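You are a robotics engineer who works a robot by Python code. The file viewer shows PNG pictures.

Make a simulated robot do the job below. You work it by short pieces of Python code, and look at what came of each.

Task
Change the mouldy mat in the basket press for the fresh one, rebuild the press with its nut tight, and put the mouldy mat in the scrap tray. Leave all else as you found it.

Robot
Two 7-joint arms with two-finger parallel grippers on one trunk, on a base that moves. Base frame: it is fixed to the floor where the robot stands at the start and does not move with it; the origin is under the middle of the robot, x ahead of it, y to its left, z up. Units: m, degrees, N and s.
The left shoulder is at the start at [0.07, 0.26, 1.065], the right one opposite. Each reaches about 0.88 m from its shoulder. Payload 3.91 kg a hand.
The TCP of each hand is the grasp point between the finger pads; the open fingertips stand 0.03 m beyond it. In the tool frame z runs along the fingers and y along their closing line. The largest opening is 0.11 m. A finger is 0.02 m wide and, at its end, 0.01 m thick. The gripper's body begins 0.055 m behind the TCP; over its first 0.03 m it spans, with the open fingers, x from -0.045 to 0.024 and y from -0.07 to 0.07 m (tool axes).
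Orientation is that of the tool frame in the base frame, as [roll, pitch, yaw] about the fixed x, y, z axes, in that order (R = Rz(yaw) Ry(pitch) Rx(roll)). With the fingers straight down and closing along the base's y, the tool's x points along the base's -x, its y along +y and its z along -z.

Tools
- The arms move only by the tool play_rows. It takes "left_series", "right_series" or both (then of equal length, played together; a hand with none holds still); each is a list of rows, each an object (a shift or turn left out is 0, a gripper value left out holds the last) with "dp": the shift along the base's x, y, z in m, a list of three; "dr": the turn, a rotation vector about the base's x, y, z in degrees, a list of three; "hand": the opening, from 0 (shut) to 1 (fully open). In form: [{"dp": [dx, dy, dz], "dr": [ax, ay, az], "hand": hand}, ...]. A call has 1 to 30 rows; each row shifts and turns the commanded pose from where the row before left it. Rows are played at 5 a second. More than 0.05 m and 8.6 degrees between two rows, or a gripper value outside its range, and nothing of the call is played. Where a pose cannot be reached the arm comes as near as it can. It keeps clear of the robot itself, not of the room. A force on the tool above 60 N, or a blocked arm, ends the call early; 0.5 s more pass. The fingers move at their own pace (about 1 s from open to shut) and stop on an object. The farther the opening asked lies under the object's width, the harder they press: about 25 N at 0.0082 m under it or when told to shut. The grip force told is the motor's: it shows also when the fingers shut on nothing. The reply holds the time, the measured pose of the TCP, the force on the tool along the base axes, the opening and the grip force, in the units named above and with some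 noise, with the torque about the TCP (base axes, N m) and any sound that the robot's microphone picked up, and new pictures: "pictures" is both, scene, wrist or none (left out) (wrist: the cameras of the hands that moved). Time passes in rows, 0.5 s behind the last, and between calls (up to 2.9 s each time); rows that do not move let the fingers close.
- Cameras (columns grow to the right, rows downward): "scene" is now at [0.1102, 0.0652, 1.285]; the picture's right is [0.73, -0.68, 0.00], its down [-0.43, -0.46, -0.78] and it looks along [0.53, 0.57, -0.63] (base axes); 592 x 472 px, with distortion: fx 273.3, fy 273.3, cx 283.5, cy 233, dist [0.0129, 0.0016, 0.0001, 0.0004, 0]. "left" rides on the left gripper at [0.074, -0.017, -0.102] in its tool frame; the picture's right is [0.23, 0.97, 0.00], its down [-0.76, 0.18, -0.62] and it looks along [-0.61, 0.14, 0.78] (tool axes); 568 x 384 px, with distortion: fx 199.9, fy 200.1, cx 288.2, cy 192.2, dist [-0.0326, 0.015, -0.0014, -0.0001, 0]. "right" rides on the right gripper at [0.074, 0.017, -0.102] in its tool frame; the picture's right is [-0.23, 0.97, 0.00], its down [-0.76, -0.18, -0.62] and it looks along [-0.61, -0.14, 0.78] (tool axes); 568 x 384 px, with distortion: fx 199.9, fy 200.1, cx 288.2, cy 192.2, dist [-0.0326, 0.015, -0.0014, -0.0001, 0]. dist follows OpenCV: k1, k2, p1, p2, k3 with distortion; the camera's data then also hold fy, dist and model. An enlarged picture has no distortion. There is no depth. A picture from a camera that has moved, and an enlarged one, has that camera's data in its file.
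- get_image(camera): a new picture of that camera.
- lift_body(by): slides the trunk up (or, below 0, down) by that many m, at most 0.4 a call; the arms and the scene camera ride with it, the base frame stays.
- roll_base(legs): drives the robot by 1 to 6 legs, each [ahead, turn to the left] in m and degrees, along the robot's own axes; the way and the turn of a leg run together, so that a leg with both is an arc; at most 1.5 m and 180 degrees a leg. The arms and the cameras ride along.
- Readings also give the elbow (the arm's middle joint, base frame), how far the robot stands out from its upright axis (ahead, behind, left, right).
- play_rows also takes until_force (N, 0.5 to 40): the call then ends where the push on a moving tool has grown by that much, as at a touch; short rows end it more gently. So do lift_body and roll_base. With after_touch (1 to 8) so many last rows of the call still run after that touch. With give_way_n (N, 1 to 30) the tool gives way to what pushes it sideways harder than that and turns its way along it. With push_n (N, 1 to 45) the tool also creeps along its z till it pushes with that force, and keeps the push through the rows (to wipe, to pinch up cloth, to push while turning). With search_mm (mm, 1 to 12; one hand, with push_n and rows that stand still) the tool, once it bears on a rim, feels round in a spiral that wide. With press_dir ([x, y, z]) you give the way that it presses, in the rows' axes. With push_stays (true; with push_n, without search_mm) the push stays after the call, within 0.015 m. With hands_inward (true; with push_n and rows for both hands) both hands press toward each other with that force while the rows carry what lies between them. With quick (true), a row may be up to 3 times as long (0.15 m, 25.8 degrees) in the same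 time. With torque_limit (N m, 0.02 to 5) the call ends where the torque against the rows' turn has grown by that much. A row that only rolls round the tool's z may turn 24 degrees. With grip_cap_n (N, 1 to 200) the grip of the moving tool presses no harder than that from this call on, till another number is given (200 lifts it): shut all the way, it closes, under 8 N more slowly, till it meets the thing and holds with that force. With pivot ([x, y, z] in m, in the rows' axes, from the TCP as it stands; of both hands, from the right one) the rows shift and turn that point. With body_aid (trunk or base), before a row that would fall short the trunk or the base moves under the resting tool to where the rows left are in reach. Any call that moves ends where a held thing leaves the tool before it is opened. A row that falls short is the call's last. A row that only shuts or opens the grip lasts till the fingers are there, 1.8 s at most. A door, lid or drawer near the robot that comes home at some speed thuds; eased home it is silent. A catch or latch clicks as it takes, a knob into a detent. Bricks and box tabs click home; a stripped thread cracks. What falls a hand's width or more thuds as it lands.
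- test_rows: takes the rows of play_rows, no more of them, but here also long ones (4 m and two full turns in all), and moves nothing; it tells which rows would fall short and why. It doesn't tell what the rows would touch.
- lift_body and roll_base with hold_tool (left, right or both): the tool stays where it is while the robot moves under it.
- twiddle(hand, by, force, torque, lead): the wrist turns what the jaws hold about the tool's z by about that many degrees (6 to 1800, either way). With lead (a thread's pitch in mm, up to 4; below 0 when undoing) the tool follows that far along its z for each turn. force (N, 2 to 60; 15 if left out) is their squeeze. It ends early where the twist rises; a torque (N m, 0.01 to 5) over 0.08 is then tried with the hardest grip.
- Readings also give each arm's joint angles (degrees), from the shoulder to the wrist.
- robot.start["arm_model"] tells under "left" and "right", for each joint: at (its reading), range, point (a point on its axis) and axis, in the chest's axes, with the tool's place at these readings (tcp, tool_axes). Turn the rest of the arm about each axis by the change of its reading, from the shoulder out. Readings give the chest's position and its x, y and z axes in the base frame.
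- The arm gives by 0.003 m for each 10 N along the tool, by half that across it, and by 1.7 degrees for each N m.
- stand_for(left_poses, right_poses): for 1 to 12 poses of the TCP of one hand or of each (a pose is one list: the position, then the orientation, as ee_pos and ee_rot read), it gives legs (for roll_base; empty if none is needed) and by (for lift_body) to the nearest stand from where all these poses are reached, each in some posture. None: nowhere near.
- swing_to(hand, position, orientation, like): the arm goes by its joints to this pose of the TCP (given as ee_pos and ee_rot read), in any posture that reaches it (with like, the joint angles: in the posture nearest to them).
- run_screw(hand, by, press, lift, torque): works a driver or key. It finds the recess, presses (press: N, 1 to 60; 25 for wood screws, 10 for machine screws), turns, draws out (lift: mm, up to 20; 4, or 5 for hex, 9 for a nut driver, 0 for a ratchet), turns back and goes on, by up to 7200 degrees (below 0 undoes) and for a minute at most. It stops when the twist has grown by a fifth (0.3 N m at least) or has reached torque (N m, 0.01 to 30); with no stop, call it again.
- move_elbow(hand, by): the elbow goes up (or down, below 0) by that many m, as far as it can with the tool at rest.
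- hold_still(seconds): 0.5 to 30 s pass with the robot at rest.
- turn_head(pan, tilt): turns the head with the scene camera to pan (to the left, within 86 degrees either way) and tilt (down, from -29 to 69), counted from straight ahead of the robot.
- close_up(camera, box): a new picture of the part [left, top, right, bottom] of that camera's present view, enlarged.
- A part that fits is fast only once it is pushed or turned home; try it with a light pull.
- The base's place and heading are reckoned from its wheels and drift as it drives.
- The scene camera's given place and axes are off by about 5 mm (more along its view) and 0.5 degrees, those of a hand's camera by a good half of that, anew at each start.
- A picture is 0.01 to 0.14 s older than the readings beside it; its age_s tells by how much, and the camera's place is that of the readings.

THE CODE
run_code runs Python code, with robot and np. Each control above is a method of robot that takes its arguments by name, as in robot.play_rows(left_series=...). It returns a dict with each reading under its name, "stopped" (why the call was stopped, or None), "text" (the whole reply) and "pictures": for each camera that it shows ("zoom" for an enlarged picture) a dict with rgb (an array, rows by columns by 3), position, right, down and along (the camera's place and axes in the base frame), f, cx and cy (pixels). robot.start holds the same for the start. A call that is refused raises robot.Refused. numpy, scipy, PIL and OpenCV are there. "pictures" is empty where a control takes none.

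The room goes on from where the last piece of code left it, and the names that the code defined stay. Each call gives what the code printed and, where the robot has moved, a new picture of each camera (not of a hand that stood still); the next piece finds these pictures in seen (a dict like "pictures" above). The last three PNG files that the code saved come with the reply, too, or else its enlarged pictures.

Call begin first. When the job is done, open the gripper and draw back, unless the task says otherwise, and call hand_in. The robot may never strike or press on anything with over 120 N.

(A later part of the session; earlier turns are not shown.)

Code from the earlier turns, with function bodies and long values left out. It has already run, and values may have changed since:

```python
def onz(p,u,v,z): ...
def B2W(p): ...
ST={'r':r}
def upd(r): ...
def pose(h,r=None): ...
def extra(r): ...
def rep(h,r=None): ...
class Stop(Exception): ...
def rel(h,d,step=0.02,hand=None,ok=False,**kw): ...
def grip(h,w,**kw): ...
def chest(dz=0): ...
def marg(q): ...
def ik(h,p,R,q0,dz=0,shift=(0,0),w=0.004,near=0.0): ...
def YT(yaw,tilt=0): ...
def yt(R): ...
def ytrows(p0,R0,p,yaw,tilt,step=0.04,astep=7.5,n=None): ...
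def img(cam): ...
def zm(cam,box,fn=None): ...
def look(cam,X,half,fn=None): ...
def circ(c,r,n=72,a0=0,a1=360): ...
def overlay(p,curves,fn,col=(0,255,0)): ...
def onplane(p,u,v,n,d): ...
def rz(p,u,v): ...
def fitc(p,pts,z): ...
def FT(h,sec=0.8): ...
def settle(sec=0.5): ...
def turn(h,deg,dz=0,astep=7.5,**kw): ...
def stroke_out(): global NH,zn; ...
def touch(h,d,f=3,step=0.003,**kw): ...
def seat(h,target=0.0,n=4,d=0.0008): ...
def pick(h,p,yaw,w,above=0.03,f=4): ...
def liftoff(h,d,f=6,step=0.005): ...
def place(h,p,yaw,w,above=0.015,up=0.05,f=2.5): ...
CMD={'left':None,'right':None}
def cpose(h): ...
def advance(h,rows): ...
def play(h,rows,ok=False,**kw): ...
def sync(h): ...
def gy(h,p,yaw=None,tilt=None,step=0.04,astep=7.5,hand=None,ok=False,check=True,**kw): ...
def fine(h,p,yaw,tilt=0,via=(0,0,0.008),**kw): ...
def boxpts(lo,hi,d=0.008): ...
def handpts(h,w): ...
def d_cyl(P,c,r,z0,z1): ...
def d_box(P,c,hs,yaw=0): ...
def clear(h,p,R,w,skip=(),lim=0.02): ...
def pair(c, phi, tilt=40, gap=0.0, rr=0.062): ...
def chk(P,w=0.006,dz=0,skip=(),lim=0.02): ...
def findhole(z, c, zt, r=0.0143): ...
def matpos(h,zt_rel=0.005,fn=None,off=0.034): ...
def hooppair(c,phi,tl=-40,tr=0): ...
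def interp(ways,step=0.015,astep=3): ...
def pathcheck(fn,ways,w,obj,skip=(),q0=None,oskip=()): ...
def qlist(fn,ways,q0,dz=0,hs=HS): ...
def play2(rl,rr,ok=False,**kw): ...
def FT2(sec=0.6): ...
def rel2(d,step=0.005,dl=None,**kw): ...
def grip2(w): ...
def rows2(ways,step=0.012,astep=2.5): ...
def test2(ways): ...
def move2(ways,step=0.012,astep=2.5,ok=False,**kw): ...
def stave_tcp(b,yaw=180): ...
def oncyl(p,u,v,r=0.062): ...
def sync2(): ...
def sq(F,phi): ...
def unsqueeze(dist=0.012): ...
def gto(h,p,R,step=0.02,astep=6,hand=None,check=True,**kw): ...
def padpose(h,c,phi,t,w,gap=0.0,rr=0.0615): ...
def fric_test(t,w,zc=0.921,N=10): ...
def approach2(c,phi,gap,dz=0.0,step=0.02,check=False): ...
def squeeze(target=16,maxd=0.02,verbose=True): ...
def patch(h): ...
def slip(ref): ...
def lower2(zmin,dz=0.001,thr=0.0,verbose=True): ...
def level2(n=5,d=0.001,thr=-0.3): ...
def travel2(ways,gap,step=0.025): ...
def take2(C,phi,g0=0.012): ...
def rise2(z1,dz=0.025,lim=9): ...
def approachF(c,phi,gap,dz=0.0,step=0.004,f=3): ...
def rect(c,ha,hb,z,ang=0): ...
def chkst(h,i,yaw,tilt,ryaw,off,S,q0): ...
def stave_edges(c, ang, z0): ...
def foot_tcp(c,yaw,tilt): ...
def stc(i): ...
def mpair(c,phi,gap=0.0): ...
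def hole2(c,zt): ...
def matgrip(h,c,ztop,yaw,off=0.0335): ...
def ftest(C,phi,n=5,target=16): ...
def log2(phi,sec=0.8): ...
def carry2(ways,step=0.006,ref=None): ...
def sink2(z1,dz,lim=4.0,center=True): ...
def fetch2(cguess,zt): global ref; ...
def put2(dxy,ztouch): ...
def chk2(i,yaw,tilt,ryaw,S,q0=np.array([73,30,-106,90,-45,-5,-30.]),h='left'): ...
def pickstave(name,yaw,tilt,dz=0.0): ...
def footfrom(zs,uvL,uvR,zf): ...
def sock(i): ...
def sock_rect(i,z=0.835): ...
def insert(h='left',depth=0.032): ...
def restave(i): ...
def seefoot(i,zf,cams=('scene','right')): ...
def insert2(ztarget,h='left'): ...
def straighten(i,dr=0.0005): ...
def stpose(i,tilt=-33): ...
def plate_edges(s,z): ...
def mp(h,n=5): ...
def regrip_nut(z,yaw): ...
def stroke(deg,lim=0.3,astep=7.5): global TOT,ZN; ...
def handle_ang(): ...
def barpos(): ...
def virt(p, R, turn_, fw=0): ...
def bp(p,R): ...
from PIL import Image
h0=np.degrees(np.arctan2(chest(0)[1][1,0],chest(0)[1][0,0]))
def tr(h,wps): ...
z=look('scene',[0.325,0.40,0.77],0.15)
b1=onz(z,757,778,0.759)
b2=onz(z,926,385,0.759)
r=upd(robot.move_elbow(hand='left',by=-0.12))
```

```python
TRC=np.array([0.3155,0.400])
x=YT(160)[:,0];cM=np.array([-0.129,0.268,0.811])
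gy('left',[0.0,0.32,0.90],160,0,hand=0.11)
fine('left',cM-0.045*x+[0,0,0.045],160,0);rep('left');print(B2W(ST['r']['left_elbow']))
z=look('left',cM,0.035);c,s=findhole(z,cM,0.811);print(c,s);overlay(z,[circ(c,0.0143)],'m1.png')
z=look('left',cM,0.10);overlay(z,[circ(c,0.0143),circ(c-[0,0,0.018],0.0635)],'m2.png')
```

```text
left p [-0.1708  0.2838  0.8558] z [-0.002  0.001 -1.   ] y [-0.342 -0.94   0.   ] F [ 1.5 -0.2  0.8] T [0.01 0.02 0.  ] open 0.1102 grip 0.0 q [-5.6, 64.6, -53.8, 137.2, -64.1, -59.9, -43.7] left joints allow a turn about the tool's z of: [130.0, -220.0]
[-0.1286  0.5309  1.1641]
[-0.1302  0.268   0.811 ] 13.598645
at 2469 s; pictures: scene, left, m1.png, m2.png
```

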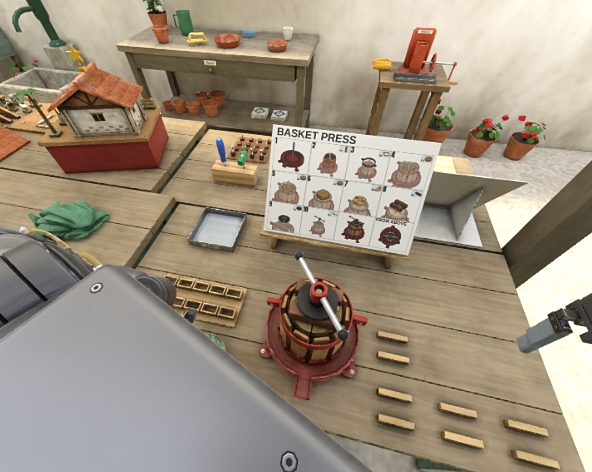

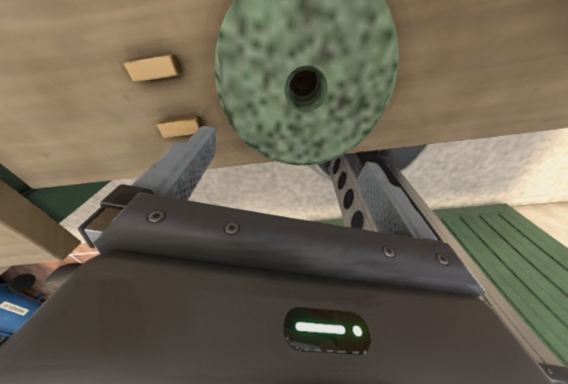

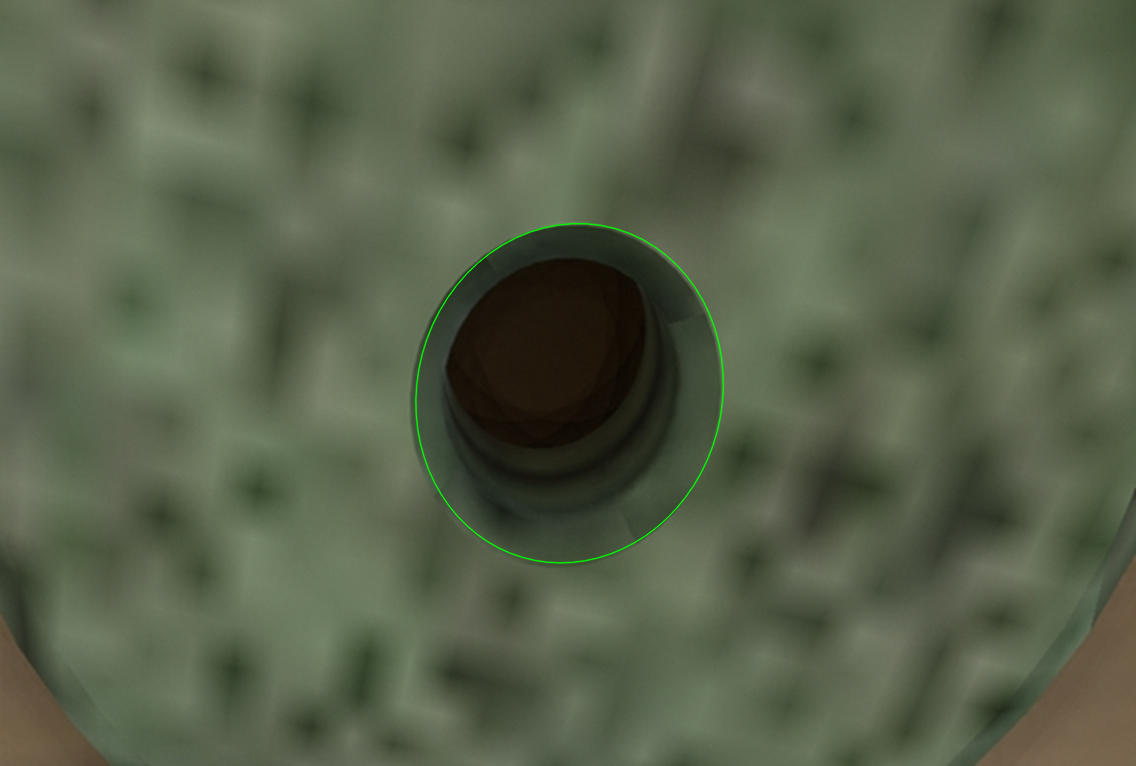

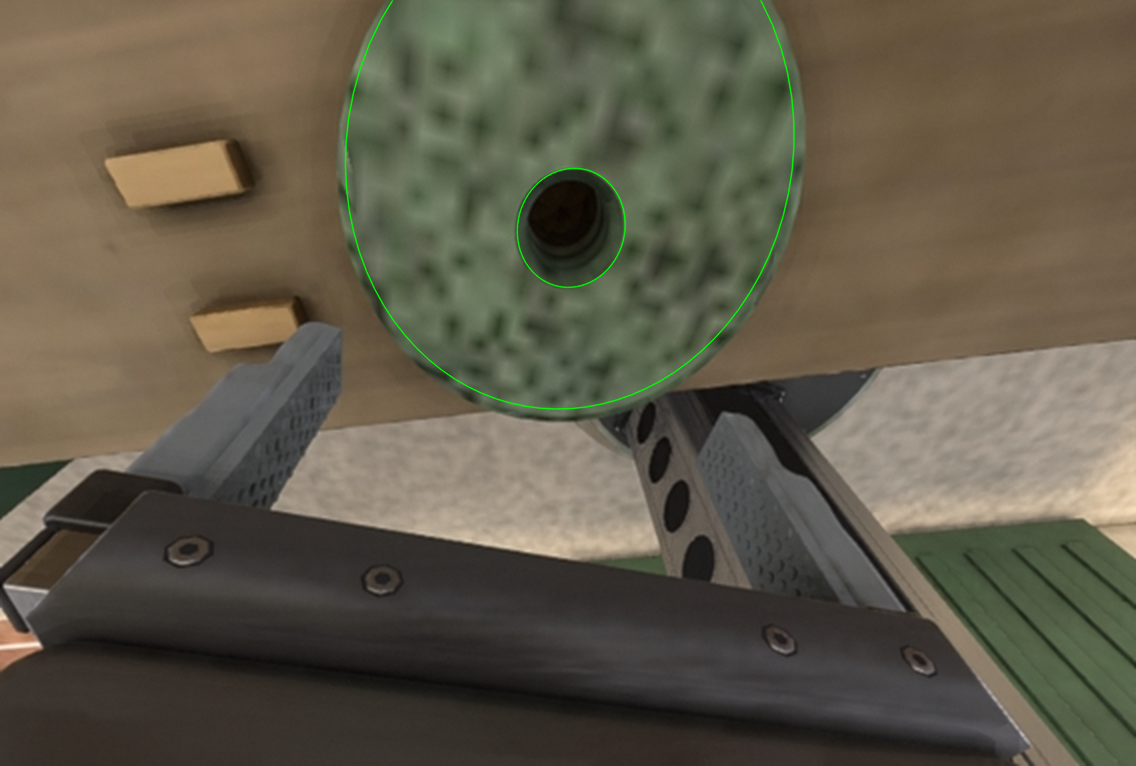

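```python
cM=np.array([-0.1299,0.268,0.811])
matgrip('left',cM,0.811,160)
print(matpos('left'))
rel('left',[0,0,0.004],step=0.001);print(FT('left',1.0));print(matpos('left',fn='m1.png'));rep('left')
```

```text
pushed [-1.   1.1  1.1]
mat grip [-0.162  0.279  0.805] 0.1096 24.9 [ 0.6 -0.2  0.5] [-0.04  0.15 -0.06]
(array([-0.1276,  0.2656,  0.8099]), 12.1, array([ 0.0369,  0.0009, -0.005 ]), 0.1096)
(array([-1.138 ,  0.3808, -3.    ]), array([0.0476, 0.1106, 0.04  ]))
(array([-0.1272,  0.2651,  0.8139]), 12.3, array([ 0.0359,  0.0017, -0.005 ]), 0.1096)
left p [-0.1603  0.279   0.8091] z [-0.005  0.002 -1.   ] y [-0.344 -0.939 -0.   ] F [-1.1  0.4 -3. ] T [0.05 0.11 0.04] open 0.1096 grip 24.8 q [-11.4, 61.2, -49.4, 126.8, -50.4, -57.6, -62.4]
at 2482 s; pictures: scene, left, m1.png
```

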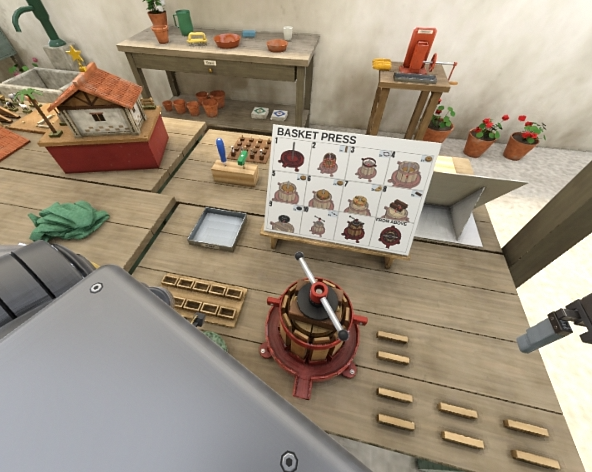

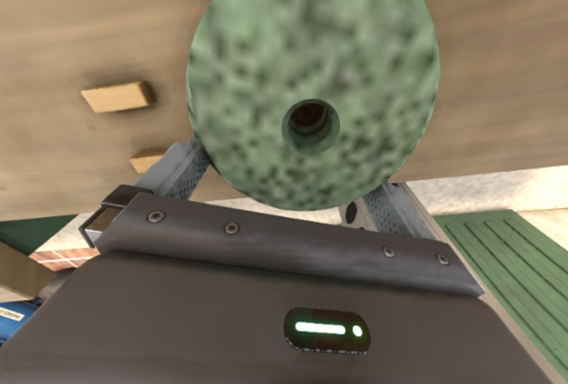

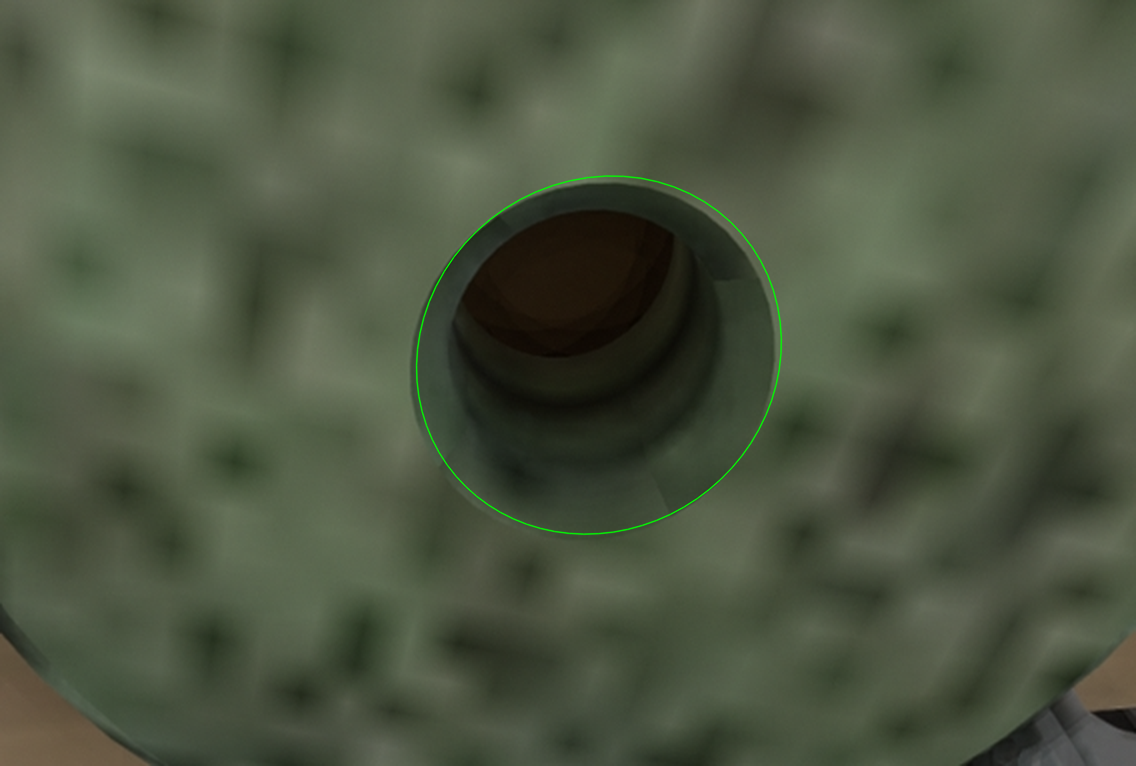

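```python
def chk():
    r=ST['r']
    if r['left_opening']<0.107 or r['left_finger_force']<20: rep('left');raise Stop('grip')
rel('left',[0,0,0.008],step=0.002);settle(2.0);print(matpos('left'));chk()
gy('left',[-0.155,0.281,0.838],160,0,step=0.003);print(FT('left'),matpos('left'));chk()
gy('left',[-0.10,0.32,0.838],163,0,step=0.006,astep=1);print(FT('left'),matpos('left'));chk();rep('left')
```

```text
(array([-0.126 ,  0.2662,  0.8214]), 12.8, array([ 0.0383,  0.0014, -0.005 ]), 0.1096)
(array([ 0.3786, -0.7594, -3.8   ]), array([ 0.0349,  0.1359, -0.02  ])) (array([-0.1207,  0.2676,  0.8412]), 13.3, array([ 0.037 ,  0.0012, -0.005 ]), 0.1096)
(array([-0.4111,  0.0321, -4.8   ]), array([ 0.0318,  0.1265, -0.01  ])) (array([-0.064 ,  0.3091,  0.8421]), 12.9, array([ 0.0364,  0.001 , -0.005 ]), 0.1096)
left p [-0.0985  0.3205  0.837 ] z [ 0.003 -0.003 -1.   ] y [-0.289 -0.957  0.002] F [-0.4  0.  -4.8] T [ 0.03  0.13 -0.01] open 0.1096 grip 25.0 q [-7.9, 71.1, -45.6, 126.1, -52.0, -45.2, -58.1]
at 2492 s; pictures: scene, left, 3833_zoom.png, 3838_zoom.png, 3843_zoom.png
```

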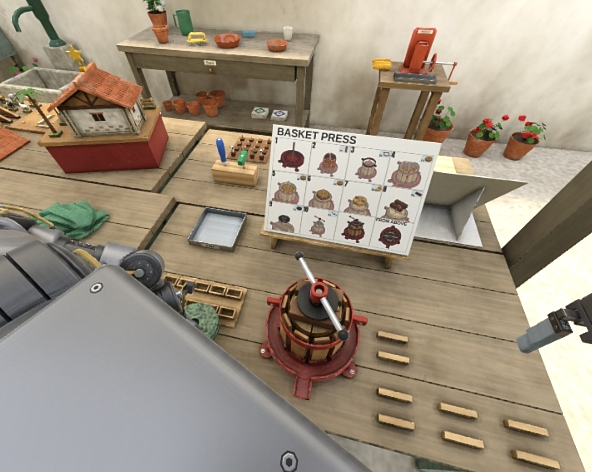

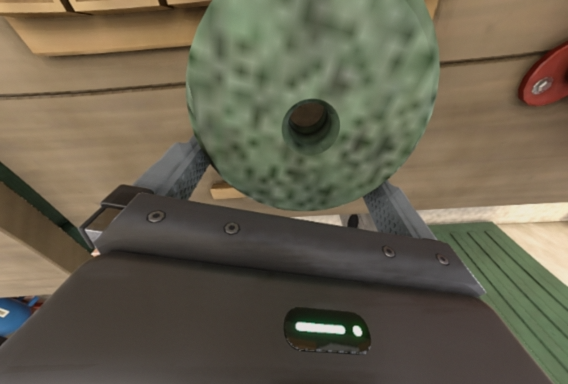

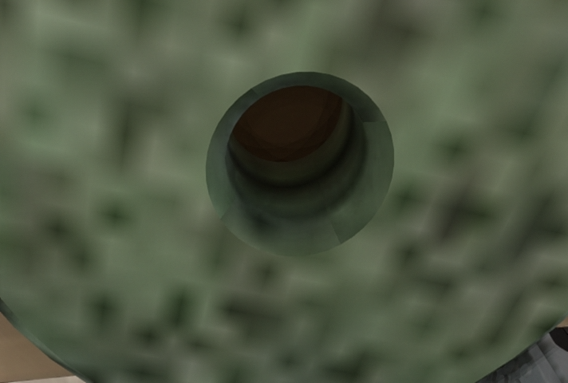

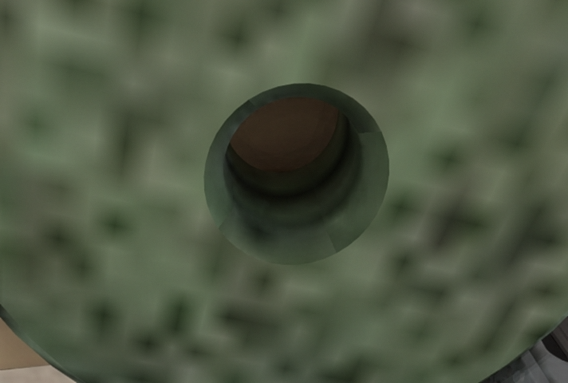

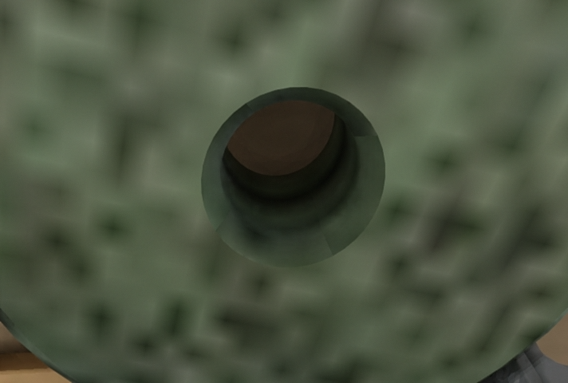

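```python
gy('left',[0.02,0.375,0.838],172,0,step=0.008,astep=1);chk();print(FT('left'));rep('left')
gy('left',[0.15,0.40,0.838],180,0,step=0.008,astep=1);chk();print(FT('left'),matpos('left',fn='m1.png'));rep('left')
Tp=np.array([TRC[0]-0.0355,0.400,0.838])
print(tr('left',[(Tp,180),(Tp-[0,0,0.048],180)]))
for zz in(0.838,0.79):
    q,e=ik('left',[Tp[0],Tp[1],zz],YT(180),ST['r']['left_joint angles']);print(q.round(0),e)
z=look('scene',[0.27,0.40,0.79],0.17);overlay(z,[rect(TRC,0.0825,0.084,0.789)],'t1.png')
```

```text
(array([-0.4111,  0.0321, -3.8   ]), array([-0.0252,  0.1139,  0.01  ]))
left p [0.0217 0.3752 0.8375] z [-0.002  0.    -1.   ] y [-0.139 -0.99   0.   ] F [-0.4  0.  -3.8] T [-0.03  0.11  0.01] open 0.1096 grip 24.6 q [1.4, 73.6, -40.0, 107.5, -57.0, -26.7, -60.1]
(array([-0.2838,  0.7276, -4.    ]), array([0.0065, 0.1138, 0.02  ])) (array([0.1862, 0.398 , 0.8424]), 13.5, array([ 0.0346,  0.0016, -0.005 ]), 0.1096)
left p [0.1516 0.3996 0.8373] z [ 0.003 -0.    -1.   ] y [-0.002 -1.    -0.   ] F [-0.3  0.7 -4. ] T [0.01 0.11 0.02] open 0.1096 grip 24.2 q [21.3, 64.1, -39.2, 78.1, -69.5, -20.4, -70.2]
every row is in reach
[  38.   40.    9.   28.  -62.  -63. -132.] 2.8200992772547223e-05
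[  38.   36.   12.   19.  -42.  -61. -153.] 0.00029163251313272365
at 2501 s; pictures: scene, left, m1.png, t1.png
```

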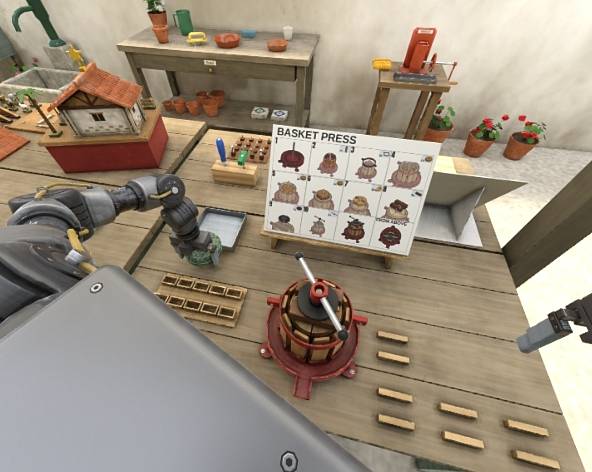

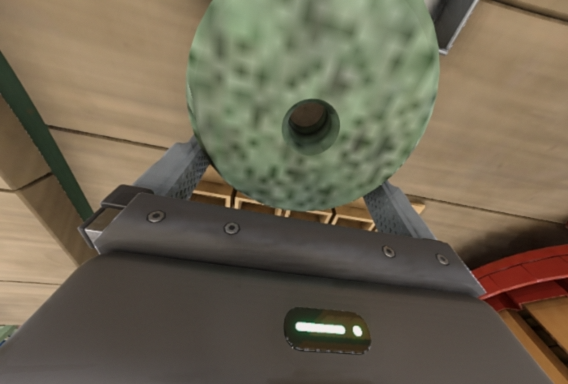

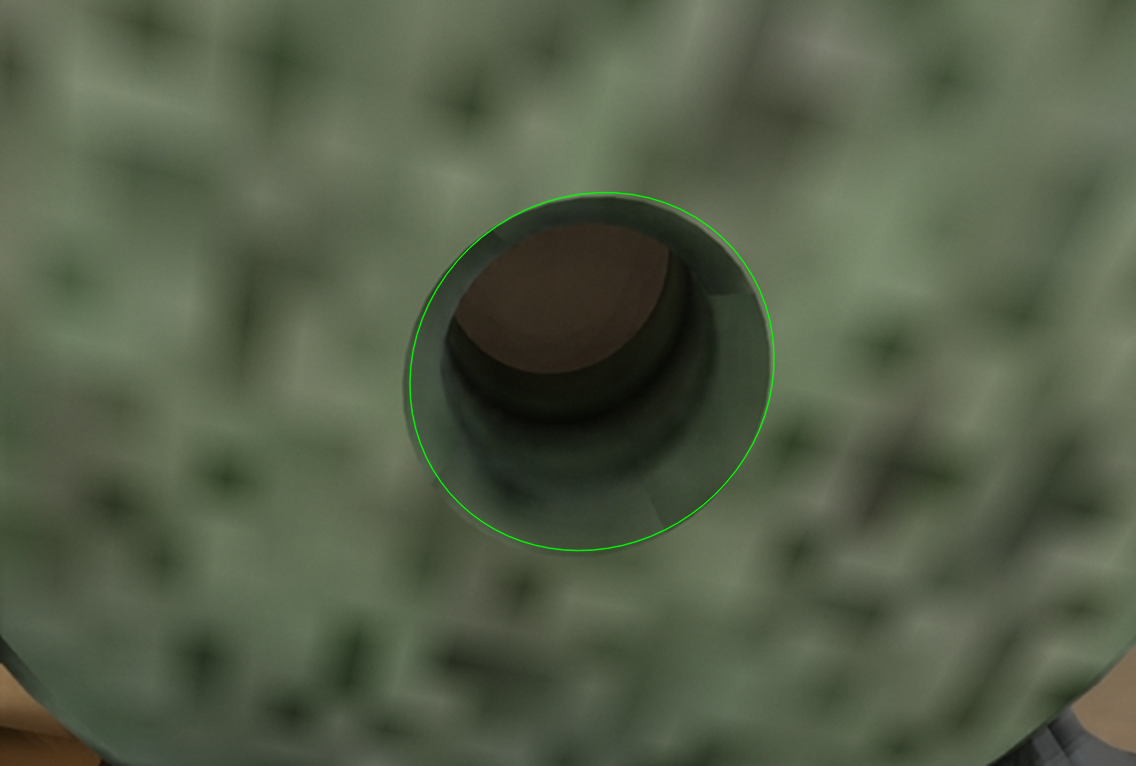

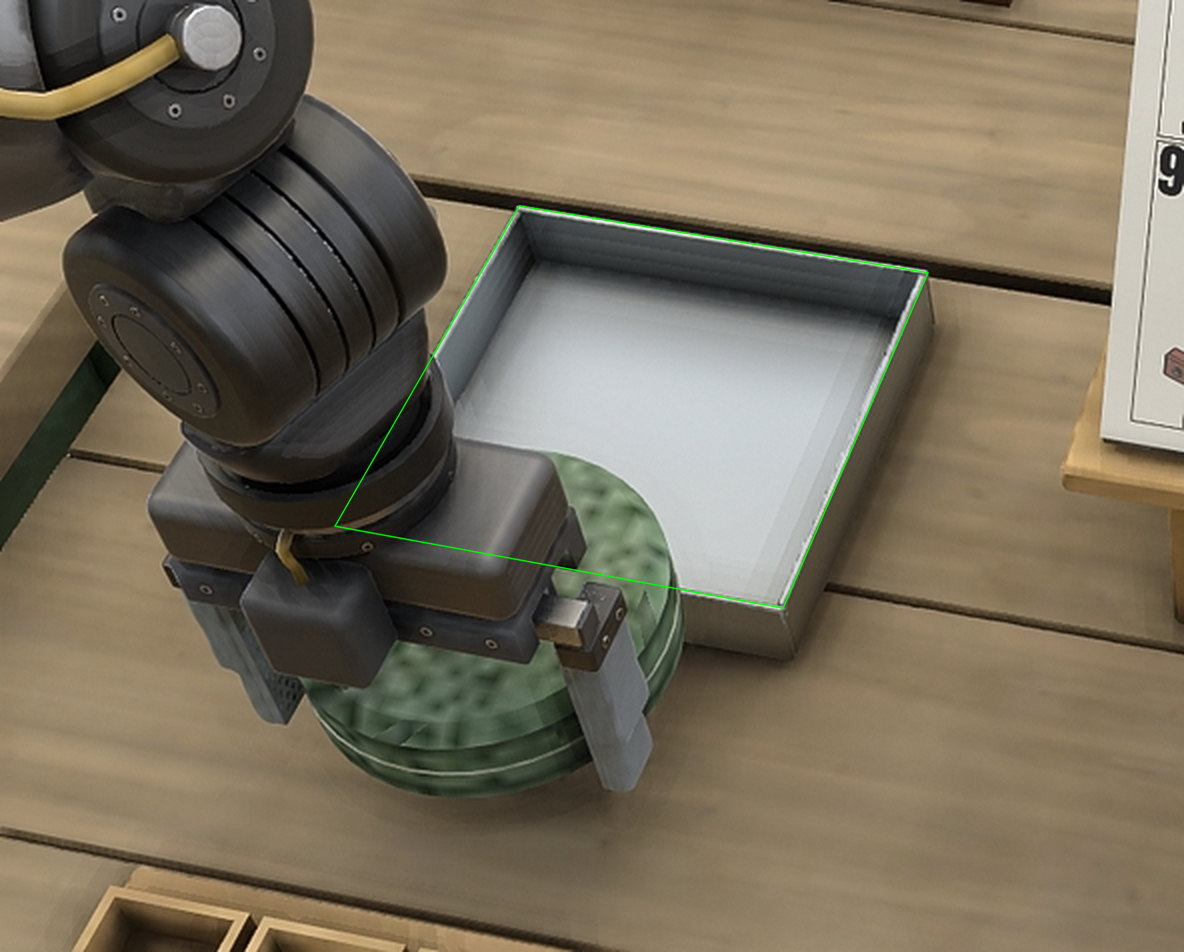

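```python
gy('left',[TRC[0]-0.0355,0.401,0.838],180,0,step=0.005);chk();print(FT('left'),matpos('left'));rep('left')
z=look('scene',[0.31,0.40,0.79],0.14);overlay(z,[rect(TRC,0.0825,0.084,0.789)],'t1.png')
p=img('left');overlay(p,[rect(TRC,0.0825,0.084,0.789)],'t2.png')
```

```text
(array([-0.3797, -0.1893, -3.3   ]), array([-0.0093,  0.1297,  0.    ])) (array([0.3164, 0.4006, 0.8422]), 13.4, array([ 0.0358, -0.0004, -0.005 ]), 0.1096)
left p [0.2806 0.4002 0.8372] z [ 0.     0.003 -1.   ] y [-0.    -1.    -0.003] F [-0.4 -0.2 -3.3] T [-0.01  0.13  0.  ] open 0.1096 grip 24.4 q [55.6, 42.4, -53.7, 13.0, -67.5, -15.8, -108.4]
at 2508 s; pictures: scene, left, t1.png, t2.png
```

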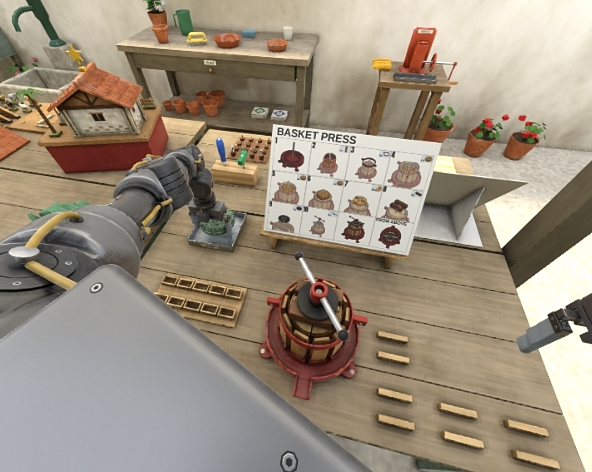

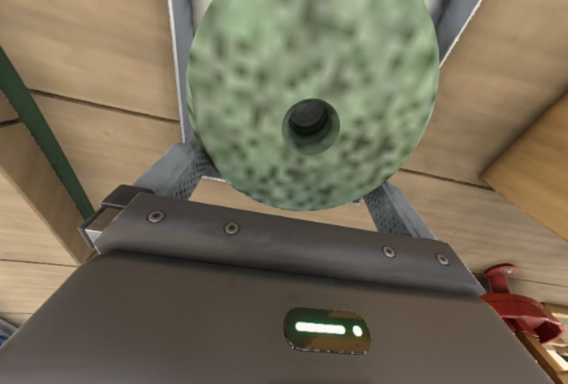

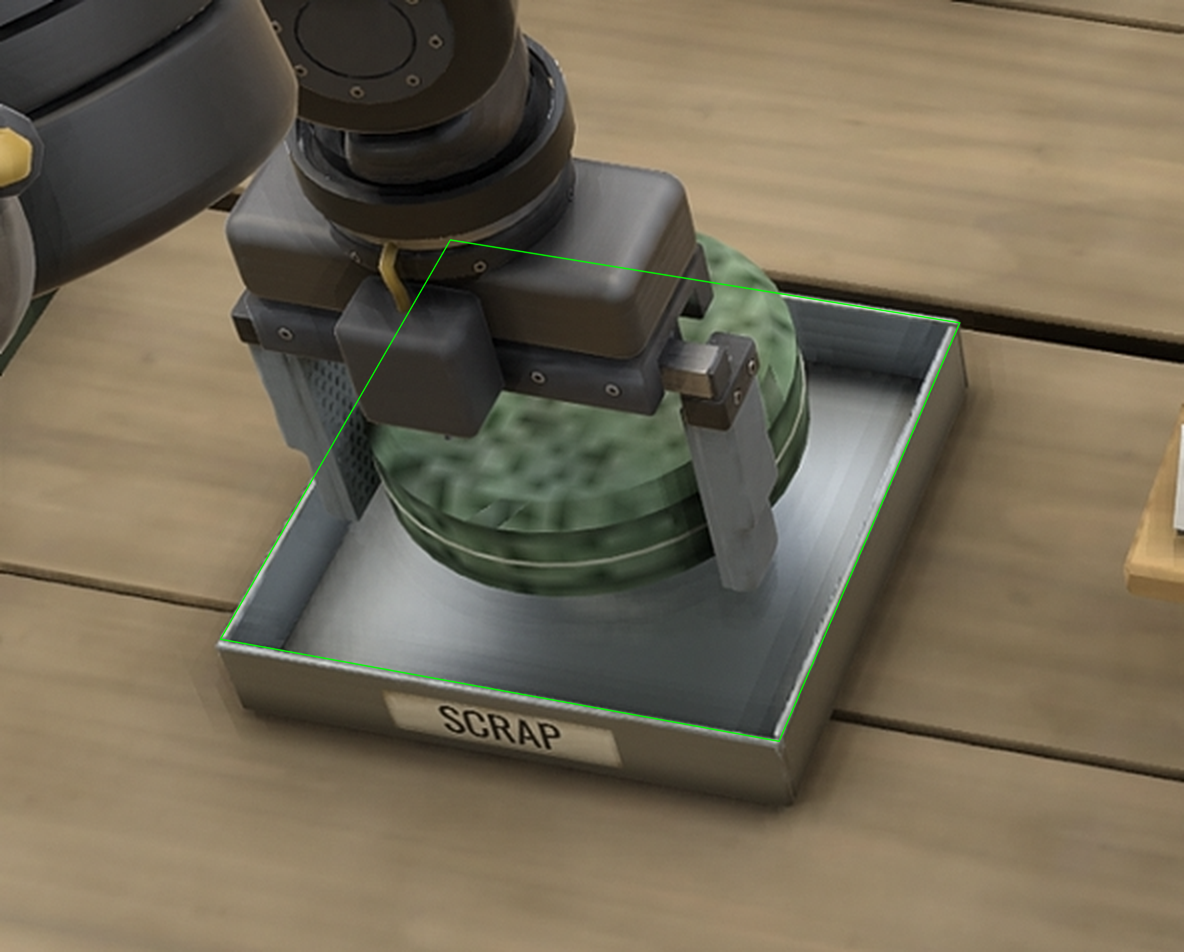

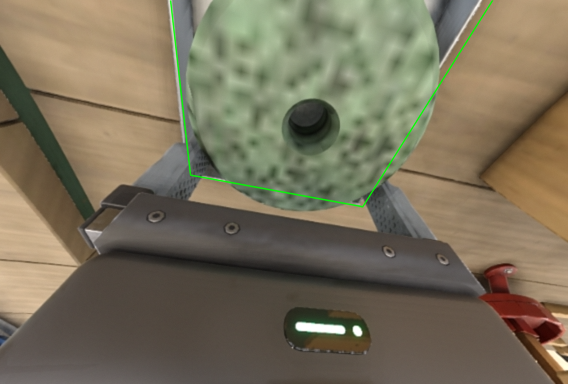

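```python
r=upd(robot.lift_body(by=-0.038,until_force=4));print(r['stopped']);CMD['left']=CMD['right']=None;sync2();rep('left');chk()
print(FT('left'))
r=touch('left',[0,0,-0.012],f=3,step=0.001);print(r['stopped']);rep('left');print(FT('left'))
z=look('scene',[0.31,0.40,0.79],0.14,'t1.png')
```

```text
None
left p [0.2808 0.401  0.7993] z [ 0.002  0.003 -1.   ] y [ 0.    -1.    -0.003] F [ 0.1 -0.7 -4.2] T [-0.03  0.16 -0.03] open 0.1096 grip 24.9 q [56.2, 40.7, -48.2, 7.1, -65.8, -19.6, -115.0]
(array([-0.9797,  0.5387, -3.9   ]), array([0.0539, 0.1612, 0.02  ]))
stopped in row 6 (left hand): the force on the tool changed by as much as was asked; the commanded pose now lies on the row's line, as far along as the tool got
left p [0.2809 0.4012 0.7973] z [ 0.     0.003 -1.   ] y [-0.    -1.    -0.003] F [ 0.6  0.4 -3.8] T [-0.    0.12  0.04] open 0.1096 grip 24.4 q [55.8, 41.4, -48.4, 9.2, -66.6, -19.7, -113.4] left joints allow a turn about the tool's z of: [50.0, -290.0] stopped in row 6 (left hand): the force on the tool changed by as much as was asked; the commanded pose now lies on the row's line, as far along as the tool got
(array([ 0.0317,  0.0948, -3.4   ]), array([-0.0283,  0.1676,  0.01  ]))
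at 2515 s; pictures: scene, right, left, t1.png
```

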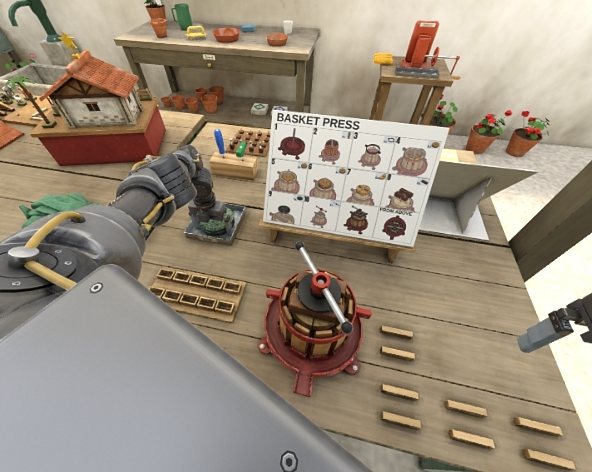

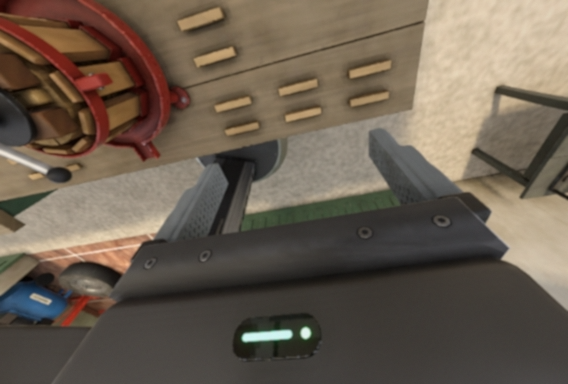

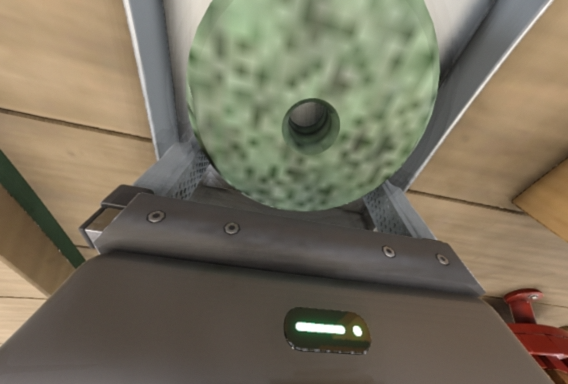

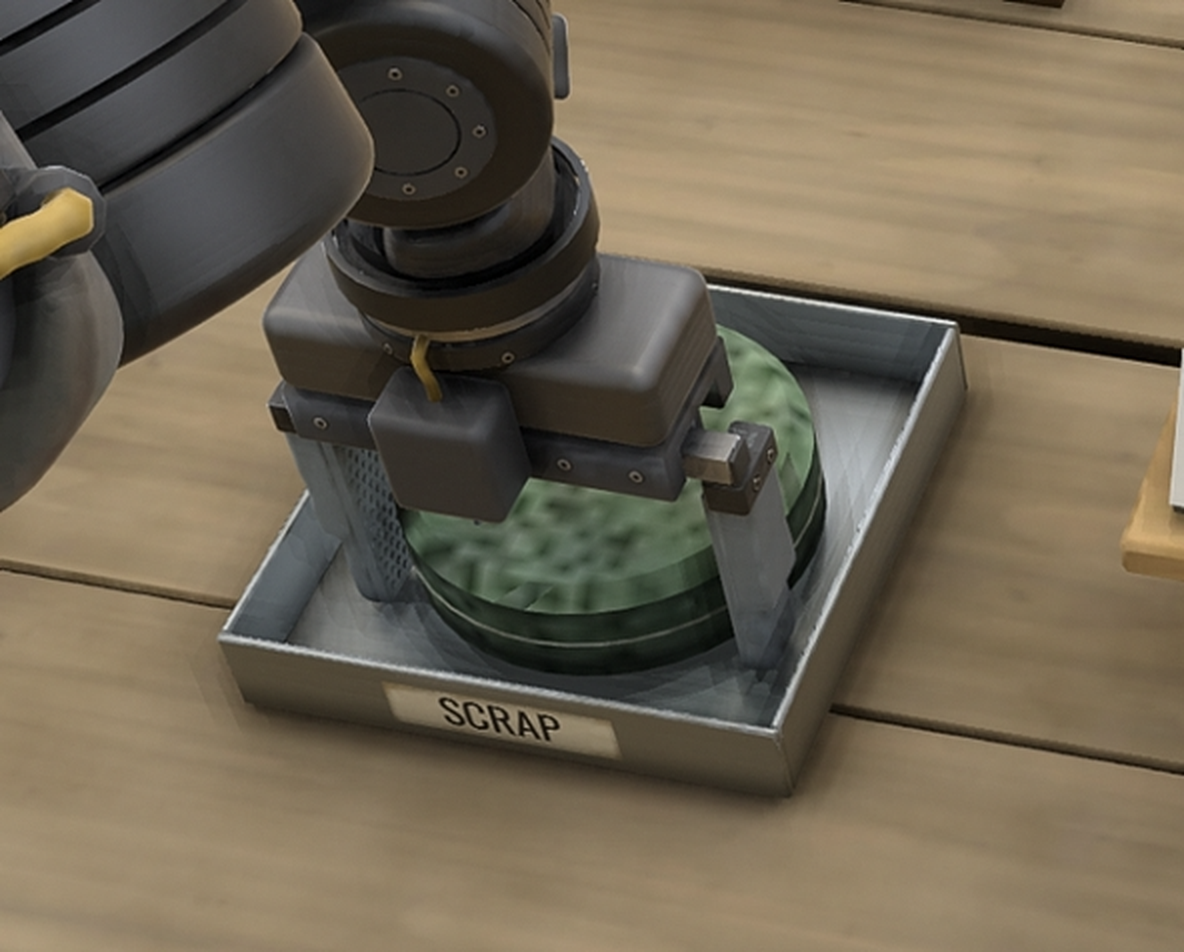

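```python
for k in range(8):
    rel('left',[0,0,-0.001],ok=True);F,T=FT('left',0.7);print(pose('left')[0],F.round(1),T.round(2),ST['r']['left_opening'])
    if F[2]>-0.7:break
z=look('scene',[0.31,0.40,0.79],0.14,'t1.png')
```

```text
[0.2807 0.4013 0.7969] [ 0.4  0.5 -1.1] [-0.09  0.16  0.03] 0.1096
[0.2815 0.4013 0.7969] [-1.5 -0.1  3.5] [ 0.07 -0.11 -0.01] 0.1098
at 2517 s; pictures: scene, t1.png
```

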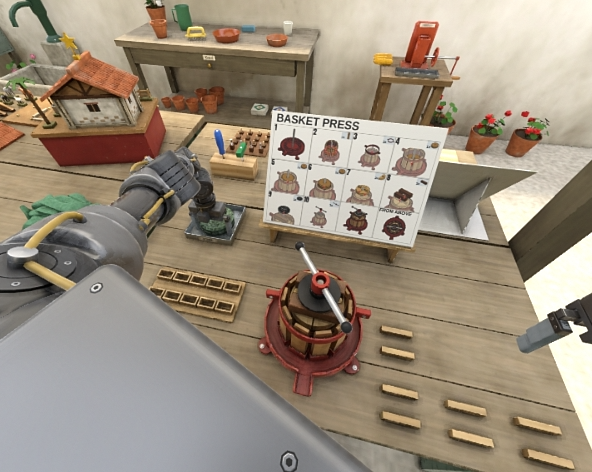

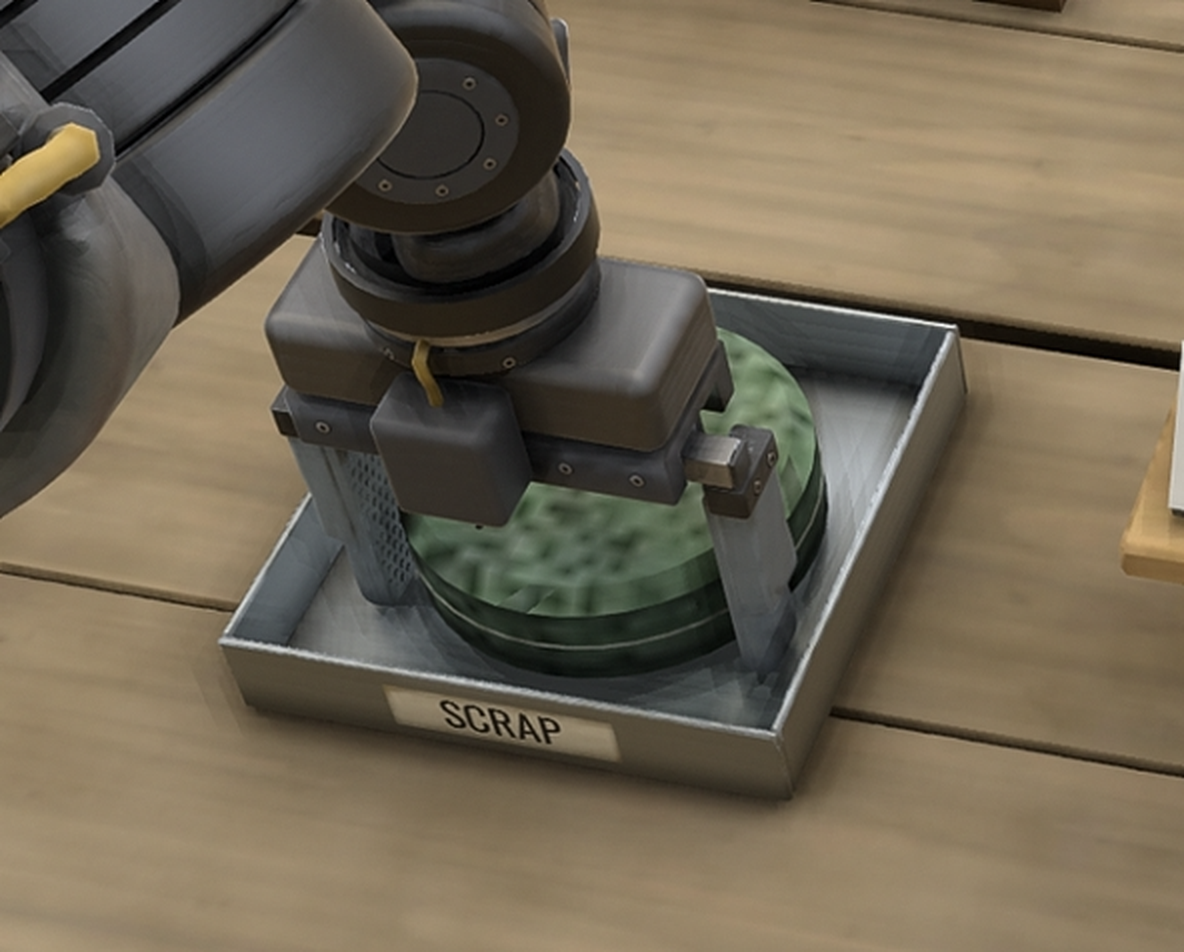

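```python
rel('left',[0,0,0.0006],ok=True)
grip('left',0.11);print(FT('left'),ST['r']['left_opening'])
r=rel('left',[-0.014,0,0.0005],step=0.002,ok=True,until_force=6);print(r['stopped'],FT('left'));rep('left')
r=rel('left',[0,0,0.012],step=0.002,ok=True,until_force=5);print(r['stopped'],FT('left'))
r=rel('left',[0,0,0.06],step=0.01,ok=True,until_force=6);print(r['stopped'],FT('left'));rep('left')
z=look('scene',[0.31,0.40,0.79],0.14,'t1.png')
```

```text
(array([-0.1583, -0.1579,  0.6   ]), array([-0.0126,  0.0253, -0.01  ])) 0.1101
None (array([ 0.3169,  0.6321, -0.4   ]), array([ 0.0031, -0.0221, -0.03  ]))
left p [0.2674 0.4014 0.7961] z [ 0.002 -0.    -1.   ] y [-0.002 -1.     0.   ] F [ 0.3  0.6 -0.4] T [ 0.   -0.02 -0.03] open 0.1101 grip 0.2 q [47.0, 46.7, -40.1, 27.2, -70.0, -25.2, -104.6]
None (array([ 0.1579, -0.1583, -0.3   ]), array([0.0063, 0.019 , 0.02  ]))
None (array([-0.7269,  0.3487, -0.1   ]), array([ 0.019 , -0.0063,  0.01  ]))
left p [0.2681 0.4036 0.8665] z [ 0.002 -0.    -1.   ] y [-0.002 -1.     0.   ] F [-0.7  0.3 -0.1] T [ 0.02 -0.01  0.01] open 0.1101 grip 0.1 q [47.1, 53.4, -36.4, 43.9, -82.7, -28.2, -90.9]
at 2529 s; pictures: scene, left, t1.png
```

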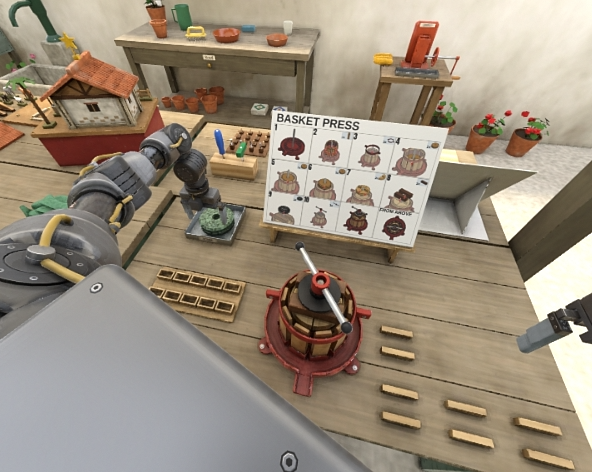

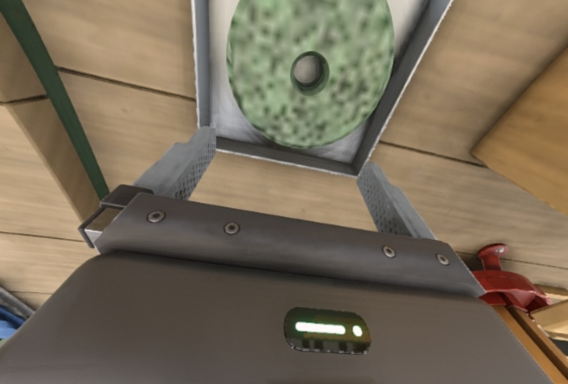

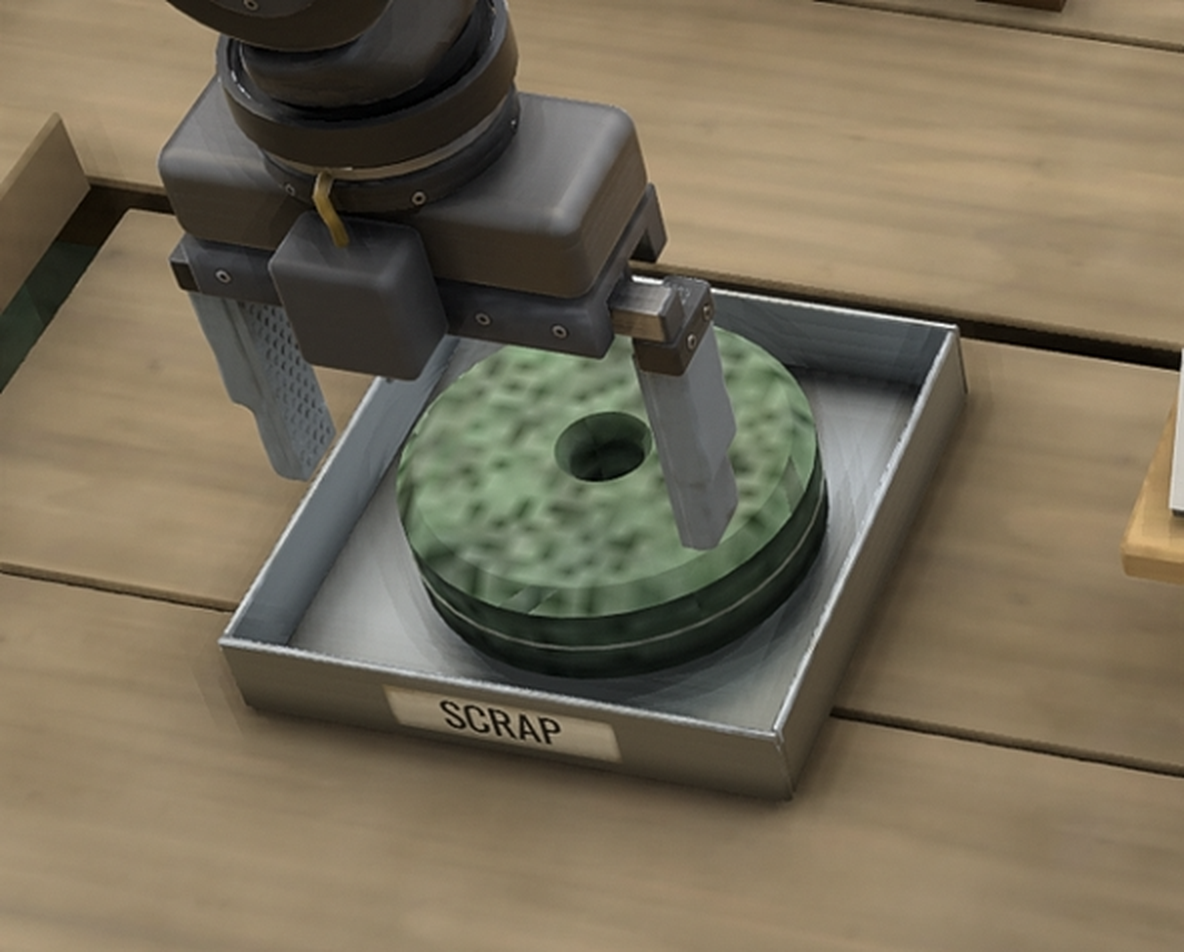

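```python
gy('left',[0.18,0.42,0.93],180,0,step=0.02)
gy('left',[0.06,0.42,1.0],150,0,step=0.02);rep('left')
r=upd(robot.lift_body(by=0.06));CMD['left']=CMD['right']=None;sync2()
r=upd(robot.turn_head(pan=25,tilt=48));settle(3)
z=look('scene',[0,0,0.9],0.17,'f1.png')
p=img('scene');Image.fromarray(p['rgb']).resize((1184,944),Image.LANCZOS).save('f2.png')
z=look('right',[0,0,0.9],0.17,'f3.png')
rep('left');rep('right')
```

```text
left p [0.0558 0.4179 1.0035] z [-0.001  0.002 -1.   ] y [-0.5   -0.866 -0.002] F [-0.1 -0.2  0.5] T [ 0.    0.03 -0.05] open 0.1101 grip 0.1 q [47.5, 95.3, -60.9, 121.7, -76.9, -3.9, -71.0] left joints allow a turn about the tool's z of: [100.0, -240.0]
left p [0.0578 0.4182 1.0636] z [-0.003  0.002 -1.   ] y [-0.5   -0.866  0.   ] F [-0.4 -0.5  0.1] T [-0.   -0.01 -0.02] open 0.1101 grip 0.1 q [47.9, 95.4, -61.0, 121.7, -77.2, -3.5, -71.0]
right p [-0.0845 -0.3542  1.1925] z [-0.002 -0.004 -1.   ] y [ 0.007 -1.     0.003] F [-0.  -0.3  0.1] T [0.02 0.   0.  ] open 0.1098 grip 0.0 q [121.7, 29.7, -117.0, 123.5, -66.7, 17.2, -21.8]
at 2538 s; pictures: scene, right, left, f1.png, f2.png, f3.png
```

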